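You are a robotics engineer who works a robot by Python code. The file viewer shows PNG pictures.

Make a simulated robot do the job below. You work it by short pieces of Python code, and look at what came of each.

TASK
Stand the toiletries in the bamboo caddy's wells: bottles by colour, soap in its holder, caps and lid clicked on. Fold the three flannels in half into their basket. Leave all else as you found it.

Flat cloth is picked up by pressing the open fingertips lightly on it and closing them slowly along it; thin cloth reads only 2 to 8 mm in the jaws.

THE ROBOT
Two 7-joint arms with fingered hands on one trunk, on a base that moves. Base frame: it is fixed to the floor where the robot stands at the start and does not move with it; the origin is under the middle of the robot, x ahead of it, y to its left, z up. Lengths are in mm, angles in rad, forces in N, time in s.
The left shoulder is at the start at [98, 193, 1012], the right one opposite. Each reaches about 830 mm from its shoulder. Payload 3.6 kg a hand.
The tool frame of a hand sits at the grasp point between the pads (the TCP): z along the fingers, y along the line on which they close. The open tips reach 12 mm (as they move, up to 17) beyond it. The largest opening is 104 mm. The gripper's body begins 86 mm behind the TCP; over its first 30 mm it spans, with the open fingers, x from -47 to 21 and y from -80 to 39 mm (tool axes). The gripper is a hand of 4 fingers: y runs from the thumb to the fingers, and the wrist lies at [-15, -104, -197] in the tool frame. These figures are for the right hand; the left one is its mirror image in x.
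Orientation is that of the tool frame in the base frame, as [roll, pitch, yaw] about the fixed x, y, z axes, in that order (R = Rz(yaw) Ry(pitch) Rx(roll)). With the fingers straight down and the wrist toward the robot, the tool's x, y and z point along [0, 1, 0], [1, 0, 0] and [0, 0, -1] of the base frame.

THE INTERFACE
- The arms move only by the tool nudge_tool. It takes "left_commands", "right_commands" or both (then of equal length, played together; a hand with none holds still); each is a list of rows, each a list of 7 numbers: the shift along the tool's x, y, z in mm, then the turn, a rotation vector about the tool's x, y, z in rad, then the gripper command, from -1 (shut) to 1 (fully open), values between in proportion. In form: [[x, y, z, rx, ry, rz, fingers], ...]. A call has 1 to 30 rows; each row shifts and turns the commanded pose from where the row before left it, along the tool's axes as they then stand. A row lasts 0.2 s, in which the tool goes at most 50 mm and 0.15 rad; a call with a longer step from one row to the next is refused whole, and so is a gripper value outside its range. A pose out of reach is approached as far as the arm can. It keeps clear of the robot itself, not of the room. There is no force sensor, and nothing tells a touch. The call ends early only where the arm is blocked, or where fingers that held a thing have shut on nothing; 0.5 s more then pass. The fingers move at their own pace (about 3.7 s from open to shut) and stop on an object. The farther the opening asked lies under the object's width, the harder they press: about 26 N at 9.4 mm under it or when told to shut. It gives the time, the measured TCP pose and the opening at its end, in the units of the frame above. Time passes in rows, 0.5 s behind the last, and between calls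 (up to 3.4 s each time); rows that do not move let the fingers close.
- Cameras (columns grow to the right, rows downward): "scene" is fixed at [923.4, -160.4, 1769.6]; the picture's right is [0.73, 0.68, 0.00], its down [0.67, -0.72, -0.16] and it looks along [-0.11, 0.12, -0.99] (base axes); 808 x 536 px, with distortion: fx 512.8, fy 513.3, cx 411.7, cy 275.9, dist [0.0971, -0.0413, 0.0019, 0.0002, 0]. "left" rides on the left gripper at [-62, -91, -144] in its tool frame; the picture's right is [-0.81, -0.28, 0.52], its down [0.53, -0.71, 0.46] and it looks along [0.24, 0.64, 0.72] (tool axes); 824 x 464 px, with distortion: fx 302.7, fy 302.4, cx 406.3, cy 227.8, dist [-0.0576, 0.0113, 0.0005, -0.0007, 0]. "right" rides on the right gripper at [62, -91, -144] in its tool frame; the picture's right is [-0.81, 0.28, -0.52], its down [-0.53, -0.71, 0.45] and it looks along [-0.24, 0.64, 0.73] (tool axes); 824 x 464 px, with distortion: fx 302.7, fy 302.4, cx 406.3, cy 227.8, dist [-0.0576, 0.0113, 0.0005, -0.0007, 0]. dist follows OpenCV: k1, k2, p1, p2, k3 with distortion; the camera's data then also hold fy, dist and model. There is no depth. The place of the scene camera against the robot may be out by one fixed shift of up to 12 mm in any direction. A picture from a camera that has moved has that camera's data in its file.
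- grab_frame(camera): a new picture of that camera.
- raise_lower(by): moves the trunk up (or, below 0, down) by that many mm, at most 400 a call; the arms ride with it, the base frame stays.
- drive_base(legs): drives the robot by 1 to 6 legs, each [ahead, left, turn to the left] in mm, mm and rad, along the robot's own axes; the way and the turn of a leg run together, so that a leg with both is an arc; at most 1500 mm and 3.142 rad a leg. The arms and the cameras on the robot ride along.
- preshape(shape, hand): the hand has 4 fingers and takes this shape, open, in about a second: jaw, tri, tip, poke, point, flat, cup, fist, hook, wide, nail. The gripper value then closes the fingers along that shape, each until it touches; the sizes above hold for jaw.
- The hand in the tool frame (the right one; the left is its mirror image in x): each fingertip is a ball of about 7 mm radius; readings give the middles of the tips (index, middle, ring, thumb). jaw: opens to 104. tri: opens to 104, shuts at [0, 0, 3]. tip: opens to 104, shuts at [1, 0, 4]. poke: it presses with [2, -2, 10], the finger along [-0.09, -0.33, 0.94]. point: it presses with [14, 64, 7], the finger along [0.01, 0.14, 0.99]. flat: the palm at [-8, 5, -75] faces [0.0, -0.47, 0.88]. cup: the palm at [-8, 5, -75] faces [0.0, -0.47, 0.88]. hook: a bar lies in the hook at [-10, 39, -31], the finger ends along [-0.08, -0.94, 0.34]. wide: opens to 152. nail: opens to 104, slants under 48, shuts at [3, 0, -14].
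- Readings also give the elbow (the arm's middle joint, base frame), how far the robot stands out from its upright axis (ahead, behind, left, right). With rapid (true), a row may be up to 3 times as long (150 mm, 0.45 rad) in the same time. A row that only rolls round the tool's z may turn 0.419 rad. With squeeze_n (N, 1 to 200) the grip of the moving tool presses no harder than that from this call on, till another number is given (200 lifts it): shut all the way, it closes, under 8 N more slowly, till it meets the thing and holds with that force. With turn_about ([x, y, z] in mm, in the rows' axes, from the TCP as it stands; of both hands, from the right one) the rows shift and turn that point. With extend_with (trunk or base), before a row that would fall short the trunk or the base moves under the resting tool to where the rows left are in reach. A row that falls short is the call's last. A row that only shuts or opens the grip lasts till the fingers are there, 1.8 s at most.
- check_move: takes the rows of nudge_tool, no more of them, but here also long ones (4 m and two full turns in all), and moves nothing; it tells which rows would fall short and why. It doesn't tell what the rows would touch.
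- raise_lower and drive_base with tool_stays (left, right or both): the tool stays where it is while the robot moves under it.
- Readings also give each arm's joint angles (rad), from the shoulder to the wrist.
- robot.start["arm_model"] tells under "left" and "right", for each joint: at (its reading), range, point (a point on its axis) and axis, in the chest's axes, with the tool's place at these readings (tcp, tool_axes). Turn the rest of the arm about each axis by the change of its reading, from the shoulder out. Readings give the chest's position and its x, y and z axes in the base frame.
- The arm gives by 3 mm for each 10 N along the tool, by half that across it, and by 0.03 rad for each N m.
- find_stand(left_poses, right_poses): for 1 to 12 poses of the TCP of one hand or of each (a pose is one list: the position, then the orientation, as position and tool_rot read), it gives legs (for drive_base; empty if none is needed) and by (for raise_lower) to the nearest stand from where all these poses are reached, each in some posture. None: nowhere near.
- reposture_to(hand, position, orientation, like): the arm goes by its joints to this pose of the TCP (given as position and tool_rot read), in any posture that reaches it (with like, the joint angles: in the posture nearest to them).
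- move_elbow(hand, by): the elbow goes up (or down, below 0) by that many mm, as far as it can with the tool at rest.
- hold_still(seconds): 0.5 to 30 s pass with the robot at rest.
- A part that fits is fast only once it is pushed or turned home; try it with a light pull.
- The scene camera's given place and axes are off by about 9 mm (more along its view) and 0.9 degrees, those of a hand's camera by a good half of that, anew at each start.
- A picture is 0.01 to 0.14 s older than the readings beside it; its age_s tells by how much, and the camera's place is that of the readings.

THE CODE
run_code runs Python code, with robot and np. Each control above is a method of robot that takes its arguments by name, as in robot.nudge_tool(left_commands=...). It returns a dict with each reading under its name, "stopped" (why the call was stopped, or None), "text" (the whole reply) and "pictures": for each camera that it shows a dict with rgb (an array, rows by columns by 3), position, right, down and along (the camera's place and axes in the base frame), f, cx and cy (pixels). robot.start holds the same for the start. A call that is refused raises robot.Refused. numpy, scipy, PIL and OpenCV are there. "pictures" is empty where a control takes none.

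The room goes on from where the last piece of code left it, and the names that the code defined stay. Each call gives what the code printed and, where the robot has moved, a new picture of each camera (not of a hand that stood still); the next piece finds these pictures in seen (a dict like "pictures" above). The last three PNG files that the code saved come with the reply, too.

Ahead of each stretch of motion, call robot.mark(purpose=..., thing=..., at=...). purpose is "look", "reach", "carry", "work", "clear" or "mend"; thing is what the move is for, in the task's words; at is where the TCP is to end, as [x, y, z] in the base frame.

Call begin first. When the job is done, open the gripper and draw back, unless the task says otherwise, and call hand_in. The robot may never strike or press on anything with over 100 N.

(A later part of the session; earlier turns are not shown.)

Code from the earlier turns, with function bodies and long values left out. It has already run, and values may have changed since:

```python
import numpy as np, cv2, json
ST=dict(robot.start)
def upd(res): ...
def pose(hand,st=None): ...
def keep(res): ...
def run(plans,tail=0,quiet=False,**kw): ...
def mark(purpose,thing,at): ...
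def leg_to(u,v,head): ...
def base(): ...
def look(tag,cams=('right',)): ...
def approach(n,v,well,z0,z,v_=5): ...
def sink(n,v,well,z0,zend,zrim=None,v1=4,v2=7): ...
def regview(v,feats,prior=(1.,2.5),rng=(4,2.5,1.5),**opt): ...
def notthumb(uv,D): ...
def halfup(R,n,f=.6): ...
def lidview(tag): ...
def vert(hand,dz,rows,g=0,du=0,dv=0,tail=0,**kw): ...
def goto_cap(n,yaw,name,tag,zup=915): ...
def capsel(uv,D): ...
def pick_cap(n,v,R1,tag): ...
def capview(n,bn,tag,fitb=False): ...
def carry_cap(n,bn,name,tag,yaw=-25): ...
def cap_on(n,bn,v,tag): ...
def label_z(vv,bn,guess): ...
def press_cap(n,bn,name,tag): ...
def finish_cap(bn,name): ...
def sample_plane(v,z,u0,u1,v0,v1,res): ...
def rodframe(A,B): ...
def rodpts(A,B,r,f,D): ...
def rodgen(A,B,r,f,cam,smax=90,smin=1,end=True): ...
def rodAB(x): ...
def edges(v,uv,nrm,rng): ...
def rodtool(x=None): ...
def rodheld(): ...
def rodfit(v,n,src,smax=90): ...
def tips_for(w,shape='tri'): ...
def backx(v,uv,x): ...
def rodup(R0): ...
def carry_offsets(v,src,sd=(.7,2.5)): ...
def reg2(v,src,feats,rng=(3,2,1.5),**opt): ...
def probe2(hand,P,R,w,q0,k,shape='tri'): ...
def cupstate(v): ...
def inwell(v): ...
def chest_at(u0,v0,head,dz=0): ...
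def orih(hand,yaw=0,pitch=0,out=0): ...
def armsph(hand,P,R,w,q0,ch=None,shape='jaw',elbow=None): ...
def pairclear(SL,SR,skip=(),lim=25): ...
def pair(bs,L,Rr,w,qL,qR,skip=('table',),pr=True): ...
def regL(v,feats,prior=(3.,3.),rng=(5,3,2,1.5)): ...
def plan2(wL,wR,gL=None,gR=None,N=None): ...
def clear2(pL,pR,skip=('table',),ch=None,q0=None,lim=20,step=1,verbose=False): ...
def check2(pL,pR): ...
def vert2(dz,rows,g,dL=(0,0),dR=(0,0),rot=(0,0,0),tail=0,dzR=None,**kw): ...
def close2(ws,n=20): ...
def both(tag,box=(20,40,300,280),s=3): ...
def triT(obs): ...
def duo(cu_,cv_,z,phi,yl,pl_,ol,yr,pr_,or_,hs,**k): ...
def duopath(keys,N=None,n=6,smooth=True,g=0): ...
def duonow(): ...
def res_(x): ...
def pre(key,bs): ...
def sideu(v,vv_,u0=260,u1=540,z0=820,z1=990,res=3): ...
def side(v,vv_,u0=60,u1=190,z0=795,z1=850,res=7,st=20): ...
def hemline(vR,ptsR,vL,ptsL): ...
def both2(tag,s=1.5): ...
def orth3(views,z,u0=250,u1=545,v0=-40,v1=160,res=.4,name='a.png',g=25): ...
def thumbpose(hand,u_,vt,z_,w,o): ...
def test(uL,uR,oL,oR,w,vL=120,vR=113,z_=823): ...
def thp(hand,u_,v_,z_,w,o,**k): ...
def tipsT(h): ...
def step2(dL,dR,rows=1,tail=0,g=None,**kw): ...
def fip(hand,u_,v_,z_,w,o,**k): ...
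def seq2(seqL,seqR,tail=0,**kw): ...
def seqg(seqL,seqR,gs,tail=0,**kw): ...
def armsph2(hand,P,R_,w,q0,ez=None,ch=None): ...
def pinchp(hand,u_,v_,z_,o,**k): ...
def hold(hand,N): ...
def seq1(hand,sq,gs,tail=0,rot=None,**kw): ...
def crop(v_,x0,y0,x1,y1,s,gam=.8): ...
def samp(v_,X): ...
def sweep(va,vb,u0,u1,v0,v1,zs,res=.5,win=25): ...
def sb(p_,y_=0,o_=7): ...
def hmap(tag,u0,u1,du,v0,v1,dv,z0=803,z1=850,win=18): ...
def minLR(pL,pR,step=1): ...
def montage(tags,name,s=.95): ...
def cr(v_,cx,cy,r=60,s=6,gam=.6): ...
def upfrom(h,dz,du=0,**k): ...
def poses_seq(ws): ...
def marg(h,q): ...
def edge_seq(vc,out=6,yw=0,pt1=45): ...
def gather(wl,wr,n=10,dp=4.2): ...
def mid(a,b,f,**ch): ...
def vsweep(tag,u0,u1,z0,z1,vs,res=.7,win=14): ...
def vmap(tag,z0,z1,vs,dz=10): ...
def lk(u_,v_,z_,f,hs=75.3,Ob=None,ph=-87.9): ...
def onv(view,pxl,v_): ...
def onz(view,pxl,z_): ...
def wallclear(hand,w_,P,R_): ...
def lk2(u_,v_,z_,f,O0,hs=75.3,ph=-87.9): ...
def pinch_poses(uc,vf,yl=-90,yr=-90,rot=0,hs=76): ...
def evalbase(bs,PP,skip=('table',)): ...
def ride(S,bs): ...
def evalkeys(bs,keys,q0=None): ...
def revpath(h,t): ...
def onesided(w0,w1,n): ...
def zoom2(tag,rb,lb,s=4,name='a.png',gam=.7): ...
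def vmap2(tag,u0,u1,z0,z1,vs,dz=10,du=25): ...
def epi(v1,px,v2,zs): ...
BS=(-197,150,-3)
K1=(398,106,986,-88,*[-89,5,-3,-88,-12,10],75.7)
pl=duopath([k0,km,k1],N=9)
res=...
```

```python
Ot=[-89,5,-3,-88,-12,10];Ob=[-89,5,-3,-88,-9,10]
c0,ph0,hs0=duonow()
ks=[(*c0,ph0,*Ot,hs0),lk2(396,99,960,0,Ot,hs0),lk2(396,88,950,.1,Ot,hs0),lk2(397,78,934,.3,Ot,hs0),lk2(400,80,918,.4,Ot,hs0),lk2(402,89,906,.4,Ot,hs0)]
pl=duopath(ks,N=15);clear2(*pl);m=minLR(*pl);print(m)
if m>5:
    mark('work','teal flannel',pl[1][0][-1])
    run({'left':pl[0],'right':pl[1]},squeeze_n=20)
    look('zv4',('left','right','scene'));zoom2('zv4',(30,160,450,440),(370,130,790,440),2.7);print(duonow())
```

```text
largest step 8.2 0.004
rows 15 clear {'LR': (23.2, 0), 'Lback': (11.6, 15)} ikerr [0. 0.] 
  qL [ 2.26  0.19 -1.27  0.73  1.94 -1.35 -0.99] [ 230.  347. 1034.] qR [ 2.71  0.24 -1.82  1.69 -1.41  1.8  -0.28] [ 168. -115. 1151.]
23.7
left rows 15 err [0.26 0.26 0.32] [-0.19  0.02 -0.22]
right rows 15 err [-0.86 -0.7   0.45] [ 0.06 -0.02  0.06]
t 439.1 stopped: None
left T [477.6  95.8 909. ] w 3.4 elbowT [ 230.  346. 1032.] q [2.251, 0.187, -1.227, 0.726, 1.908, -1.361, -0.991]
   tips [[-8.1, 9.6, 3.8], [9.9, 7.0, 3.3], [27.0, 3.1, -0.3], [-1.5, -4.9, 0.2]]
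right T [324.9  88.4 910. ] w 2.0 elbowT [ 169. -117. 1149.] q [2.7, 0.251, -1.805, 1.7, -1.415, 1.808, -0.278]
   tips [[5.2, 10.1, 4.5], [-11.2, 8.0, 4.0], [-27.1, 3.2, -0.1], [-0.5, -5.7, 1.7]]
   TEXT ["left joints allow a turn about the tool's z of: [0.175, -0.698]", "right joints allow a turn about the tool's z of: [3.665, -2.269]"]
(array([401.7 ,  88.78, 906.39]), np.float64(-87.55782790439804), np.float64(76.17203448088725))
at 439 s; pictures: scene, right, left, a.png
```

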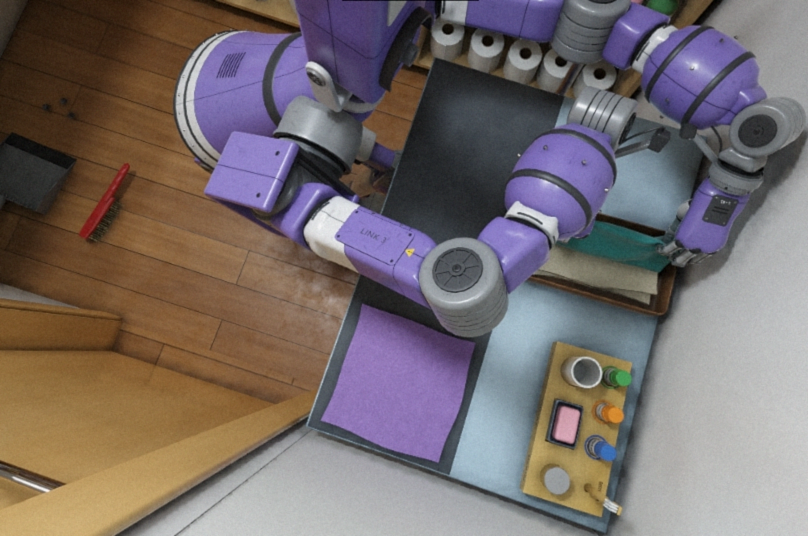

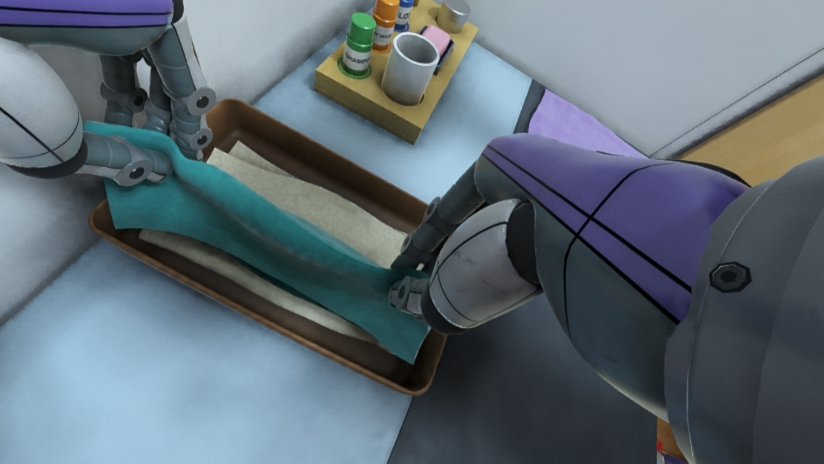

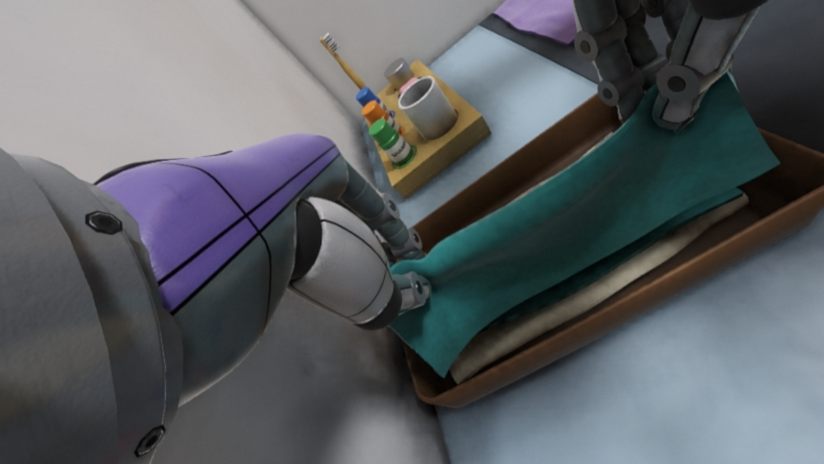

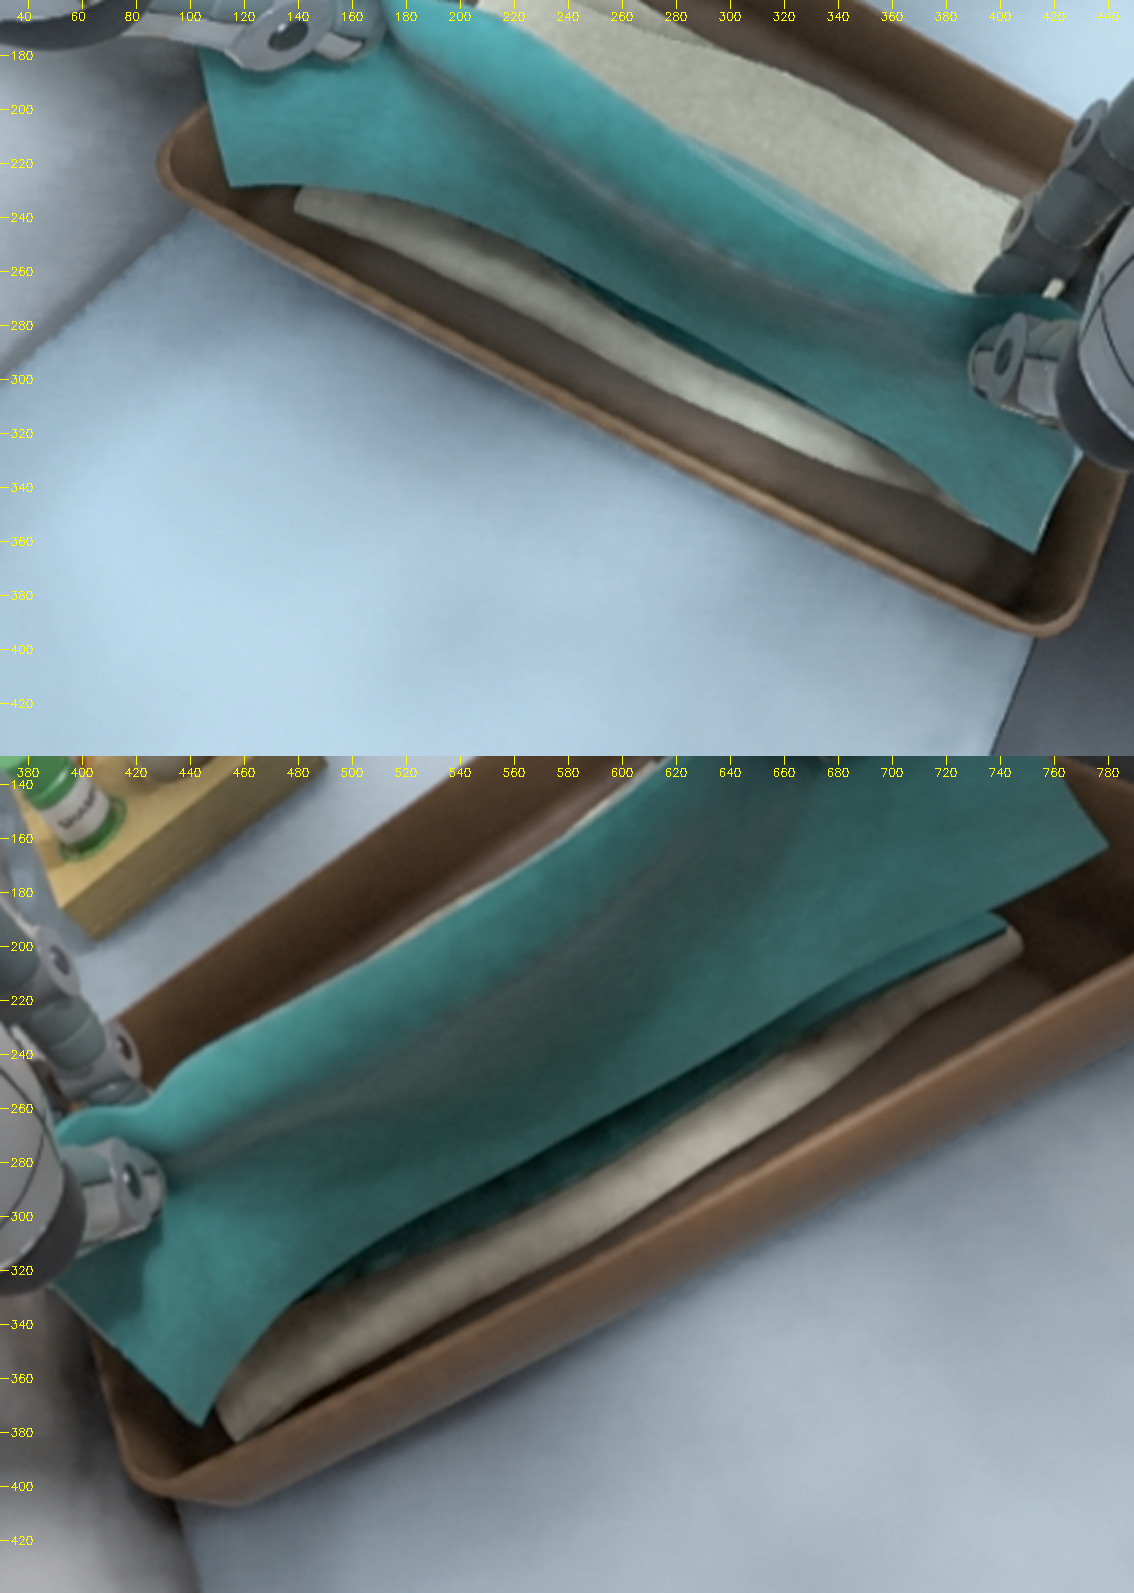

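```python
for px in [(742,193),(690,219),(640,253),(580,290),(520,318),(485,330)]:
    print('low',px,[onz('L_zv4',px,z_).tolist() for z_ in (828,833)])
for px in [(240,266),(280,290),(310,307)]:
    print('lowR',px,[onz('R_zv4',px,z_).tolist() for z_ in (828,833)])
print(triT([('R_zv4',(115,228)),('L_zv4',(444,377))]),triT([('R_zv4',(412,364)),('L_zv4',(780,163))]))
for px in [(690,203),(640,238),(580,270),(520,302),(485,326)]:
    print('top',px,epi('L_zv4',px,'R_zv4',[840,846,852,858]))
vmap('zv4',845,895,np.arange(70,170,1.))
orth3(['L_zv4','S_zv4'],830,250,545,-40,160,.4,'b.png')
```

```text
low (742, 193) [[294.9, 109.1, 828.0], [297.7, 111.1, 833.0]]
low (690, 219) [[324.1, 107.3, 828.0], [326.2, 109.4, 833.0]]
low (640, 253) [[358.4, 110.5, 828.0], [359.7, 112.5, 833.0]]
low (580, 290) [[400.6, 112.7, 828.0], [400.9, 114.7, 833.0]]
low (520, 318) [[443.5, 110.2, 828.0], [442.8, 112.2, 833.0]]
low (485, 330) [[469.8, 105.9, 828.0], [468.5, 108.1, 833.0]]
lowR (240, 266) [[432.3, 112.5, 828.0], [430.7, 113.3, 833.0]]
lowR (280, 290) [[397.2, 113.4, 828.0], [396.3, 114.2, 833.0]]
lowR (310, 307) [[371.2, 113.6, 828.0], [370.9, 114.4, 833.0]]
(array([493.9, 135.9, 866.9]), [array([0.1, 0.3]), array([-0.3, -0.1])]) (array([290.5, 118.8, 859.4]), [array([-0.2, -1.1]), array([2.2, 0.1])])
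top (690, 203) [(840, [322.1, 104.2], [375.0, 325.0]), (846, [324.8, 106.9], [372.0, 325.0]), (852, [327.6, 109.7], [368.0, 326.0]), (858, [330.3, 112.5], [365.0, 327.0])]
top (640, 238) [(840, [355.5, 107.5], [334.0, 307.0]), (846, [357.2, 110.1], [330.0, 308.0]), (852, [358.9, 112.8], [327.0, 309.0]), (858, [360.7, 115.5], [323.0, 309.0])]
top (580, 270) [(840, [394.1, 106.4], [288.0, 280.0]), (846, [394.7, 109.1], [285.0, 281.0]), (852, [395.2, 111.8], [282.0, 282.0]), (858, [395.8, 114.5], [278.0, 282.0])]
top (520, 302) [(840, [436.7, 105.5], [238.0, 250.0]), (846, [436.0, 108.3], [235.0, 251.0]), (852, [435.3, 111.0], [231.0, 252.0]), (858, [434.6, 113.7], [228.0, 253.0])]
top (485, 326) [(840, [465.4, 108.6], [201.0, 234.0]), (846, [463.8, 111.2], [198.0, 235.0]), (852, [462.3, 113.8], [194.0, 235.0]), (858, [460.7, 116.5], [191.0, 236.0])]
        500    475    450    425    400    375    350    325    300
 895  156/6  120/6  101/6  101/5  141/7  140/6  100/3  119/4  105/5
 885  146/4  109/7  165/5  101/5  121/5  140/6  101/4  119/5  105/7
 875  140/6  108/7  165/6  100/3  120/4  132/6  101/4   97/4  111/7
 865  116/6  120/7  135/5  113/5  107/3  131/7  102/5  112/3  111/6
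 855   91/5  159/7  127/5  112/5  112/6  112/6  112/6   85/3  112/5
 845   90/6  167/7  126/7   76/3  154/5  168/5  121/4   70/3  148/3
at 439 s; pictures: b.png
```

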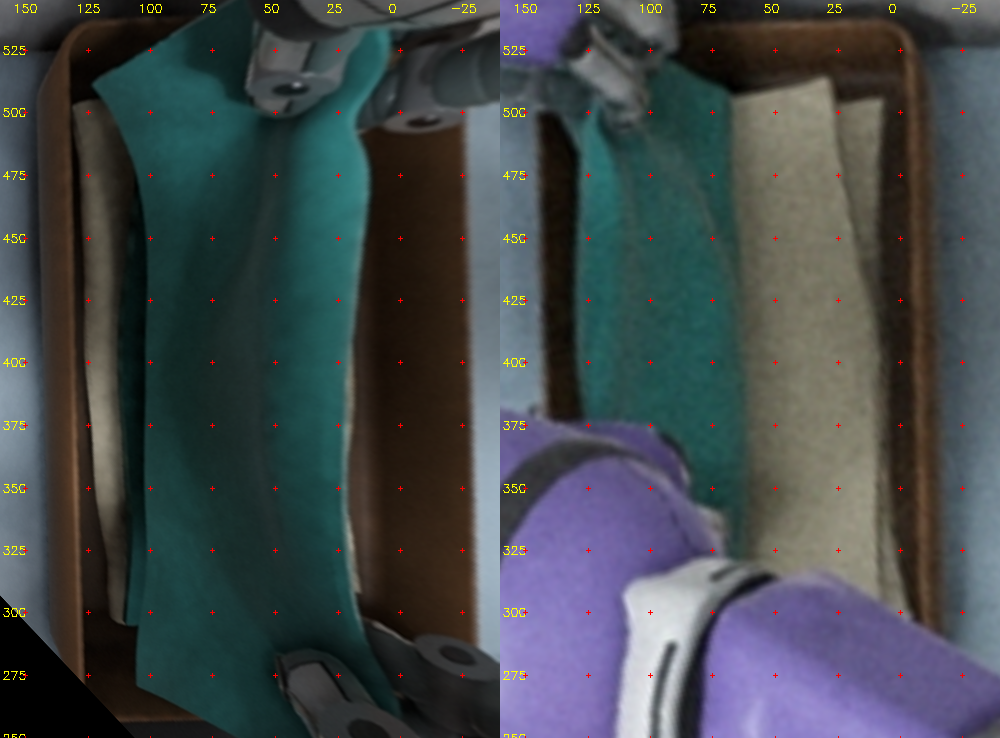

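```python
c0,ph0,hs0=duonow();hs0=75.7
ks=[lk2(*c0,.4,Ot,hs0,ph0),lk2(404,91,892,.5,Ot,hs0,-88.5),lk2(405,83,879,.7,Ot,hs0,-89.5),lk2(405,70,865,.85,Ot,hs0,-90.5),lk2(405,63,858,.9,Ot,hs0,-91)]
pl=duopath(ks,N=11);clear2(*pl);m=minLR(*pl);print(m)
if m>5:
    mark('work','teal flannel',pl[1][0][-1])
    run({'left':pl[0],'right':pl[1]},squeeze_n=20)
    look('zv5',('left','right','scene'));zoom2('zv5',(30,130,450,440),(370,100,800,440),2.5);print(duonow())
    orth3(['R_zv5','L_zv5','S_zv5'],832,250,545,-40,160,.45,'b.png')
```

```text
largest step 7.0 0.005
rows 11 clear {'LR': (13.1, 11), 'Lback': (8.4, 6), 'LbF': (16.3, 11)} ikerr [0. 0.] 
  qL [ 2.18  0.11 -1.25  0.67  1.88 -1.28 -1.03] [ 230.  322. 1010.] qR [ 2.63  0.29 -1.88  1.76 -1.5   1.75 -0.24] [ 176. -129. 1127.]
13.1
left rows 11 err [-0.14  0.24 -0.48] [0.09 0.14 0.2 ]
right rows 11 err [-0.35  0.28 -0.07] [-0.04 -0.09 -0.19]
t 441.7 stopped: None
left T [480.3  65.7 860.2] w 3.4 elbowT [ 231.  322. 1009.] q [2.176, 0.108, -1.236, 0.668, 1.862, -1.283, -1.019]
   tips [[-8.1, 9.6, 3.8], [9.9, 7.0, 3.3], [27.0, 3.1, -0.3], [-1.5, -4.9, 0.2]]
right T [328.2  67.5 861.4] w 2.0 elbowT [ 175. -128. 1129.] q [2.635, 0.281, -1.888, 1.761, -1.496, 1.742, -0.237]
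   tips [[5.2, 10.1, 4.5], [-11.2, 8.0, 4.0], [-27.1, 3.2, -0.1], [-0.5, -5.7, 1.7]]
   TEXT ["left joints allow a turn about the tool's z of: [0.0, -0.698]", "right joints allow a turn about the tool's z of: [3.665, -2.269]"]
(array([404.76,  63.26, 857.72]), np.float64(-91.0101317519523), np.float64(75.81107958790552))
at 442 s; pictures: scene, right, left, a.png, b.png
```

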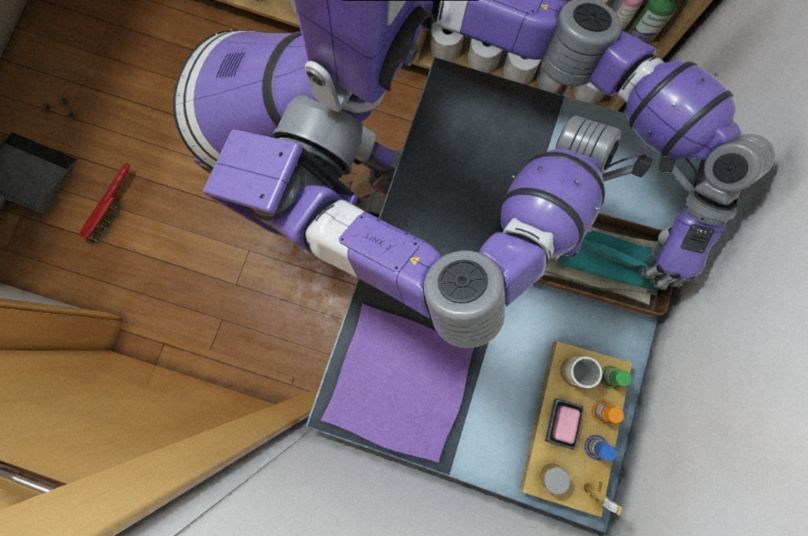

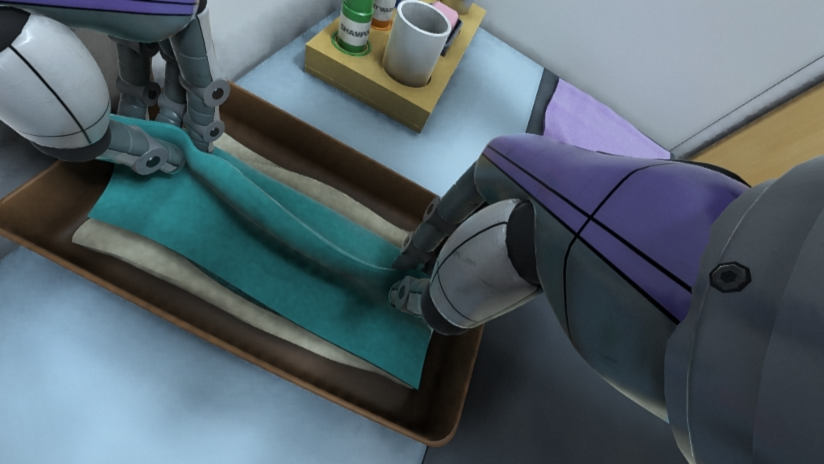

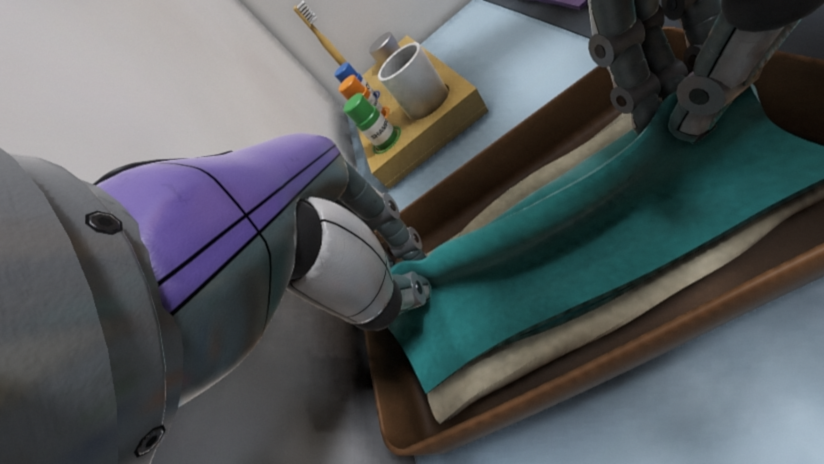

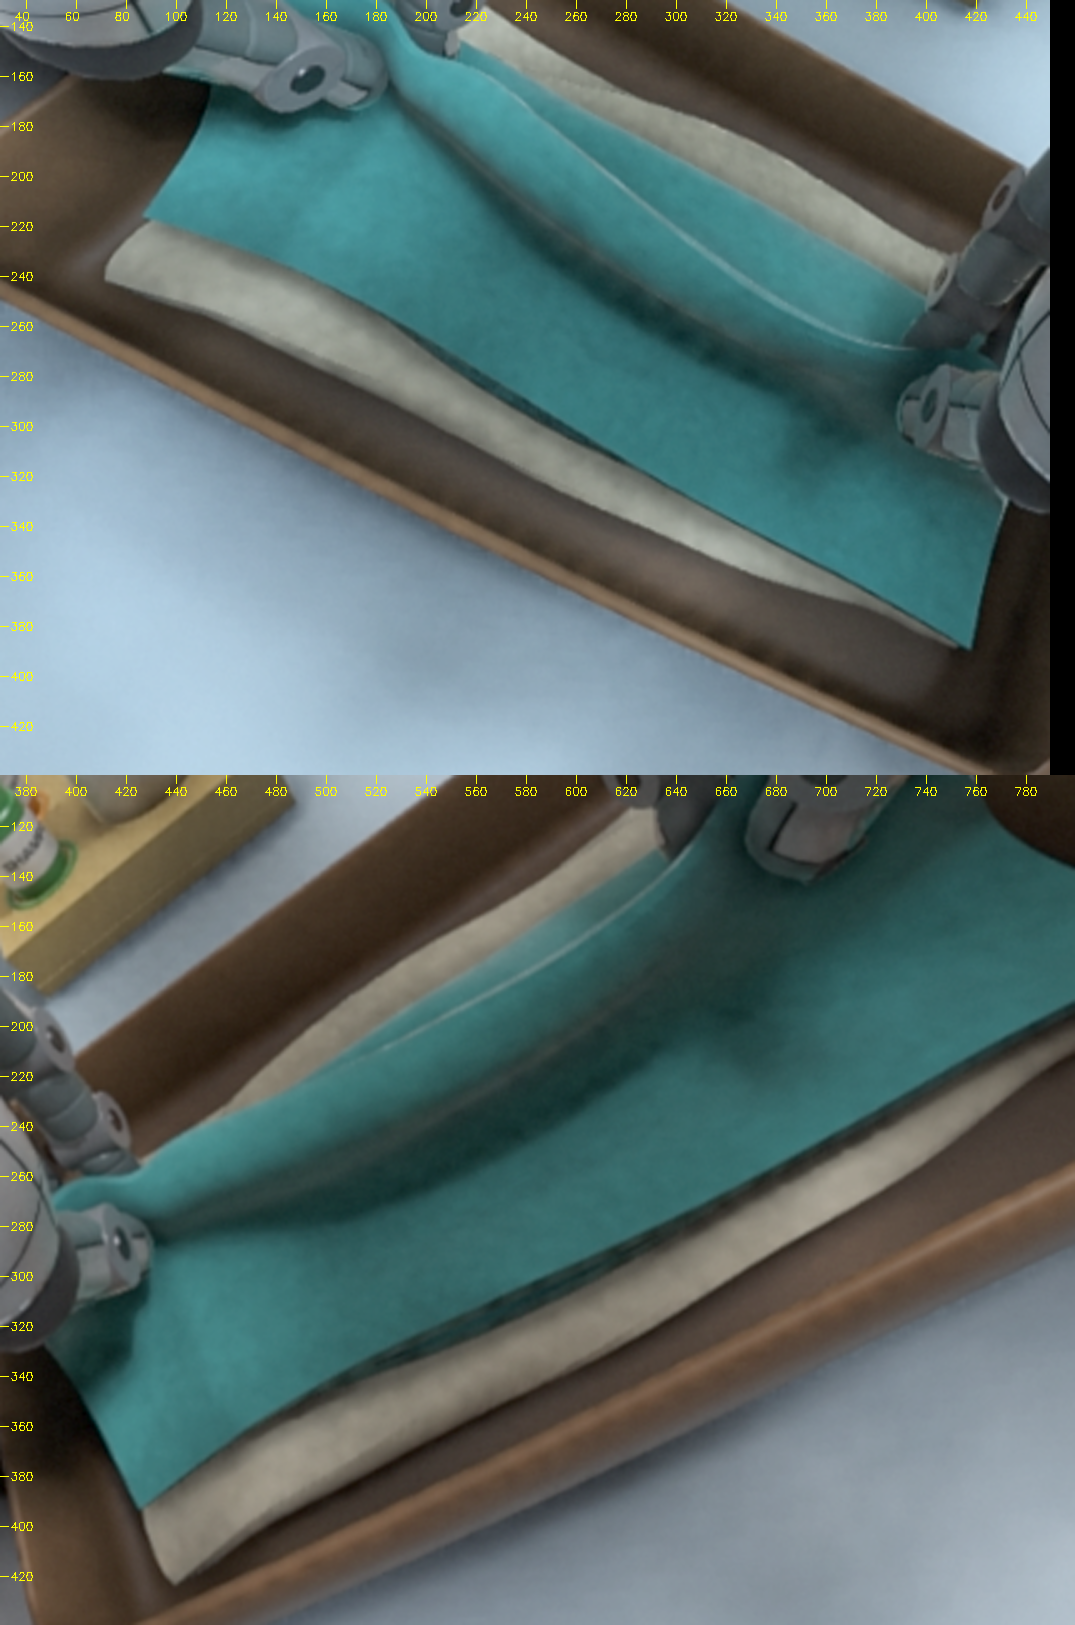

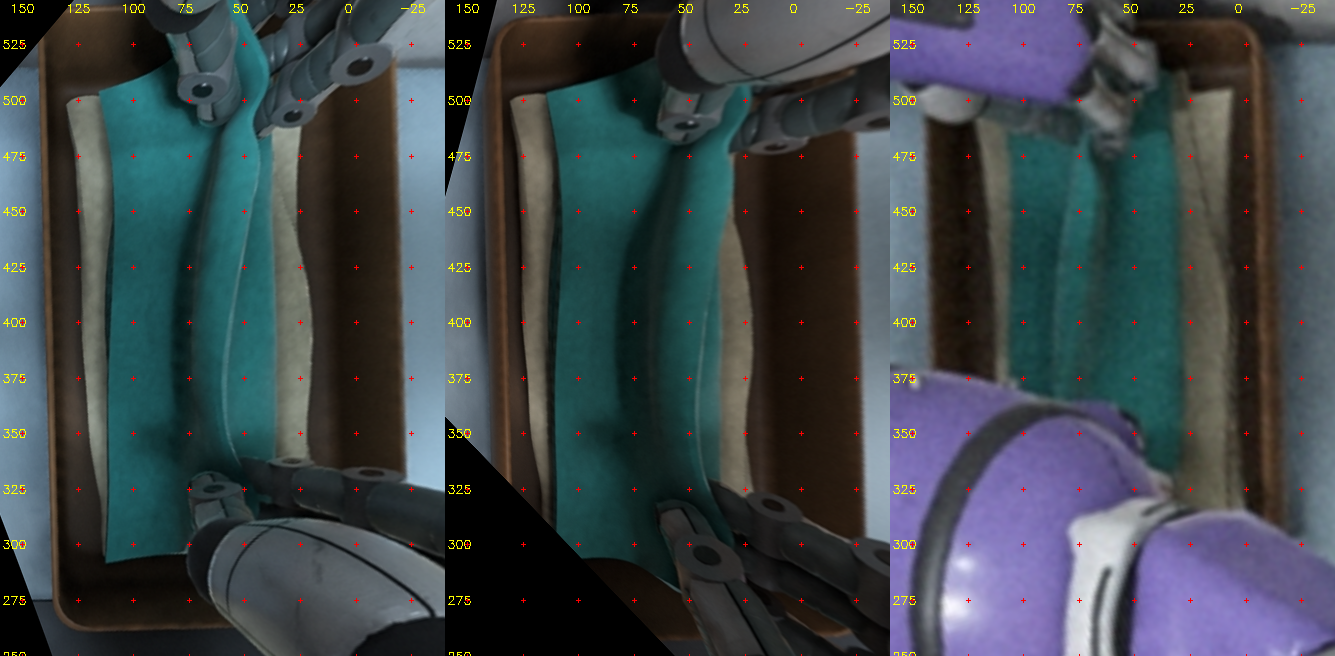

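```python
c0,ph0,hs0=duonow();hs0=75.7
ks=[lk2(*c0,.9,Ot,hs0,ph0),lk2(404.5,58,851.5,.95,Ot,hs0,-92),lk2(404,53,847,1,Ot,hs0,-92.7)]
pl=duopath(ks,N=5);clear2(*pl);m=minLR(*pl);print(m)
if m>5:
    mark('work','teal flannel',pl[1][0][-1])
    run({'left':pl[0],'right':pl[1]},squeeze_n=20)
    look('zv6',('left','right','scene'));zoom2('zv6',(30,130,450,440),(370,100,820,450),2.4);print(duonow())
    orth3(['R_zv6','L_zv6','S_zv6'],832,250,545,-40,160,.45,'b.png')
```

```text
largest step 3.9 0.002
rows 5 clear {'LR': (8.9, 5), 'Lback': (8.6, 0), 'LbF': (10.5, 5)} ikerr [0. 0.] 
  qL [ 2.16  0.08 -1.24  0.64  1.86 -1.26 -1.03] [ 229.  311. 1005.] qR [ 2.62  0.3  -1.91  1.78 -1.52  1.73 -0.23] [ 175. -134. 1124.]
8.9
left rows 5 err [-0.28 -0.17  0.52] [ 0.22 -0.38  0.26]
right rows 5 err [-0.17  0.66  0.44] [ 0.26 -0.08 -0.13]
t 443.1 stopped: None
left T [479.1  53.  850.2] w 3.4 elbowT [ 230.  313. 1004.] q [2.161, 0.082, -1.241, 0.661, 1.847, -1.257, -1.018]
   tips [[-8.1, 9.6, 3.8], [9.9, 7.0, 3.3], [27.0, 3.1, -0.3], [-1.5, -4.9, 0.2]]
right T [327.5  60.2 850.9] w 2.0 elbowT [ 175. -134. 1124.] q [2.621, 0.302, -1.904, 1.785, -1.518, 1.726, -0.23]
   tips [[5.2, 10.1, 4.5], [-11.2, 8.0, 4.0], [-27.1, 3.2, -0.1], [-0.5, -5.7, 1.7]]
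   TEXT ["left joints allow a turn about the tool's z of: [0.0, -0.698]", "right joints allow a turn about the tool's z of: [3.665, -2.269]"]
(array([403.79,  53.26, 847.47]), np.float64(-93.01463300164377), np.float64(75.68819802171802))
at 443 s; pictures: scene, right, left, a.png, b.png
```

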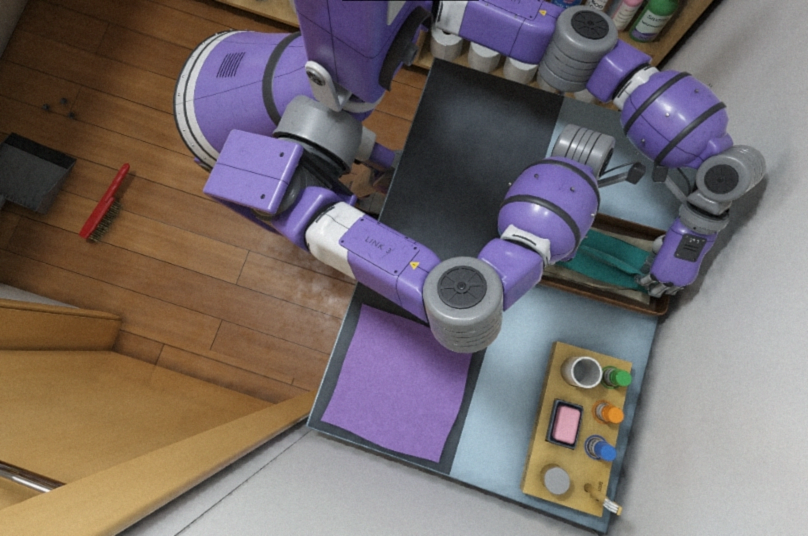

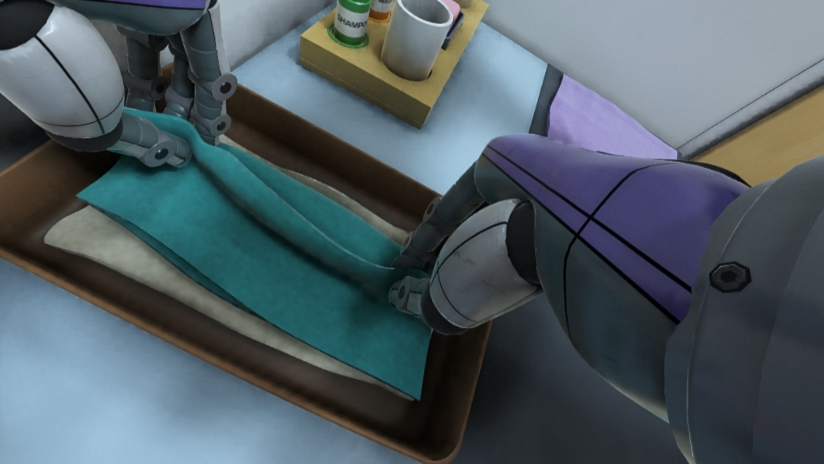

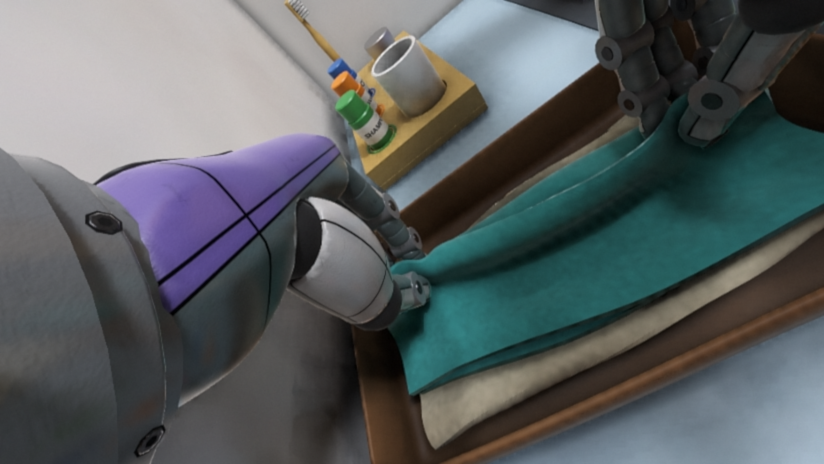

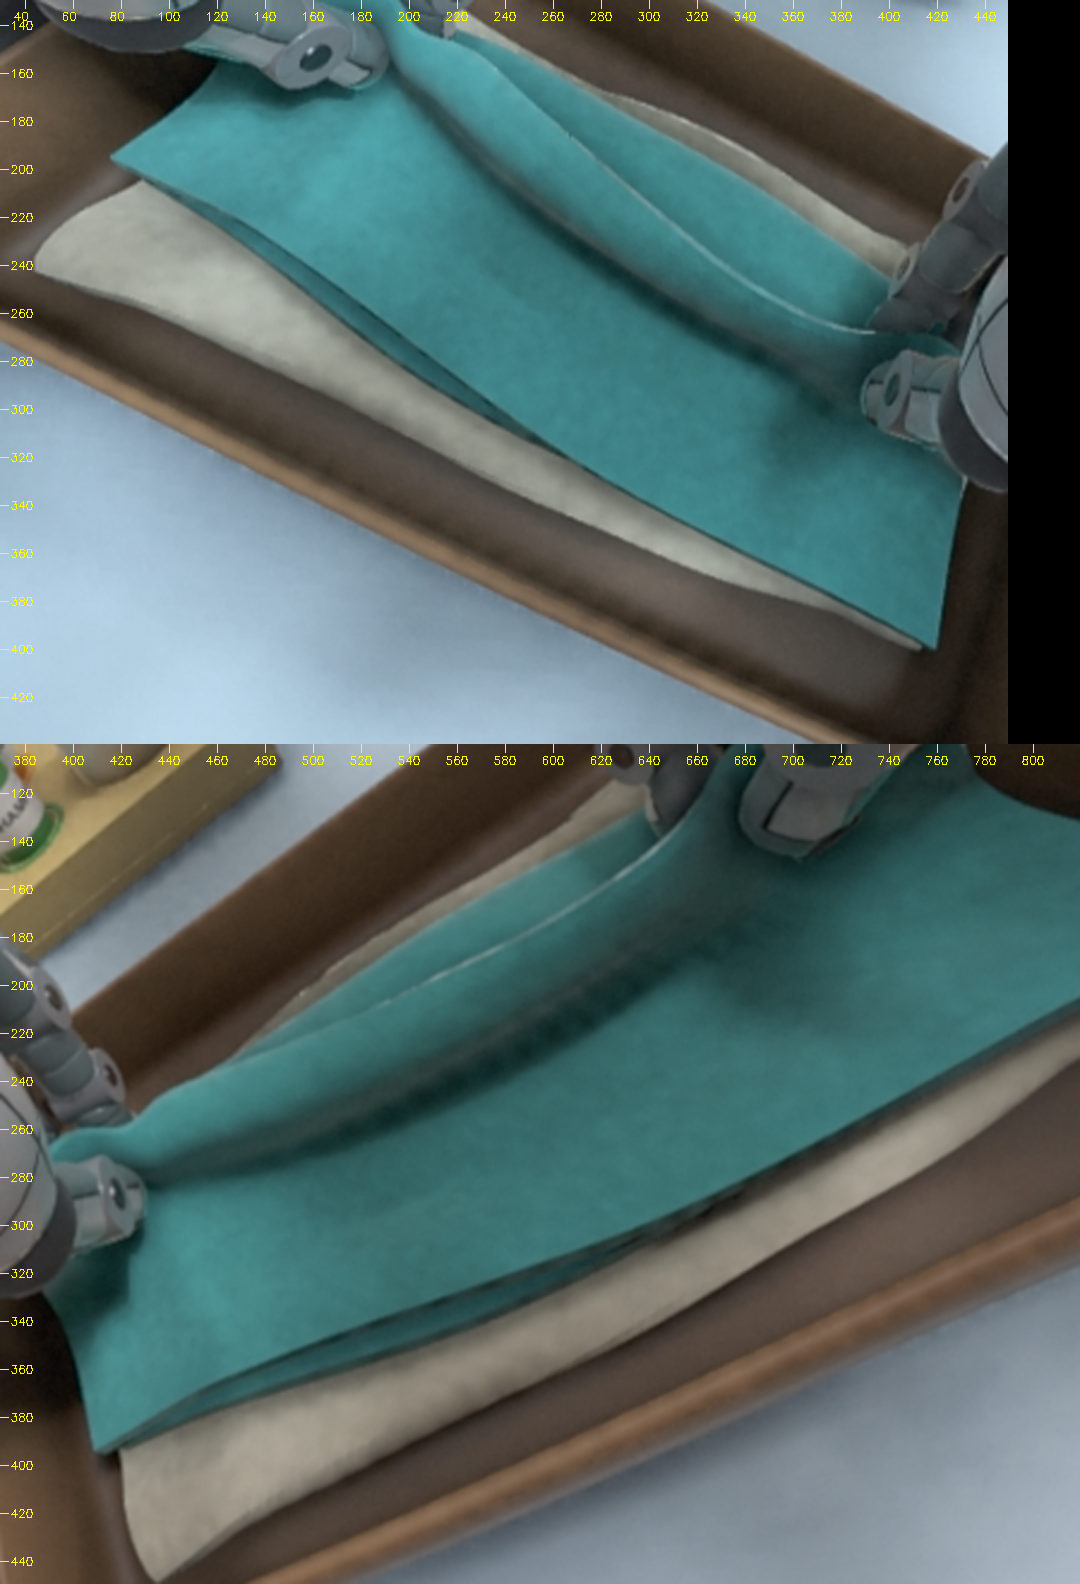

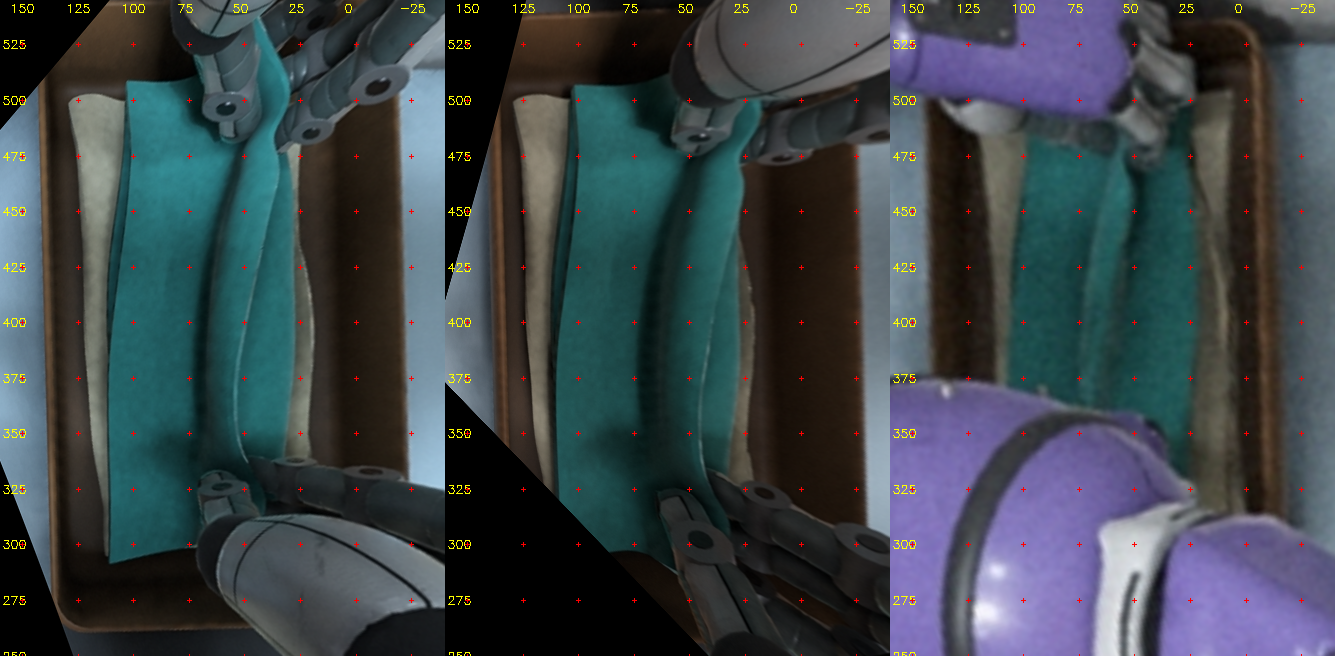

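```python
mark('clear','teal flannel',pose('right')[0]+[0,0,70])
sq=[(0,-1,0),(0,-2,0),(0,-2,0),(0,-1,1),(0,0,2),(0,0,5),(0,0,10),(0,0,15),(0,0,18),(0,0,14),(0,0,6)]
gs=[6,12,18,22,24,24,24,24,24,24,24]
seqg(sq,sq,gs,squeeze_n=200)
look('zv7',('left','right','scene'));zoom2('zv7',(30,100,450,440),(370,100,820,450),2.4)
orth3(['R_zv7','L_zv7','S_zv7'],832,250,545,-40,160,.45,'b.png')
```

```text
left asked [ 0 -6 71] went [ 0.2 -6.2 70.4] tips [[491.1, 27.9, 918.2], [478.7, 67.1, 916.4]] w 24.5 None
right asked [ 0 -6 71] went [ 0.7 -6.4 71.1] tips [[318.5, 35.7, 913.1], [327.8, 74.1, 923.1]] w 24.0 None
at 446 s; pictures: scene, right, left, a.png, b.png
```

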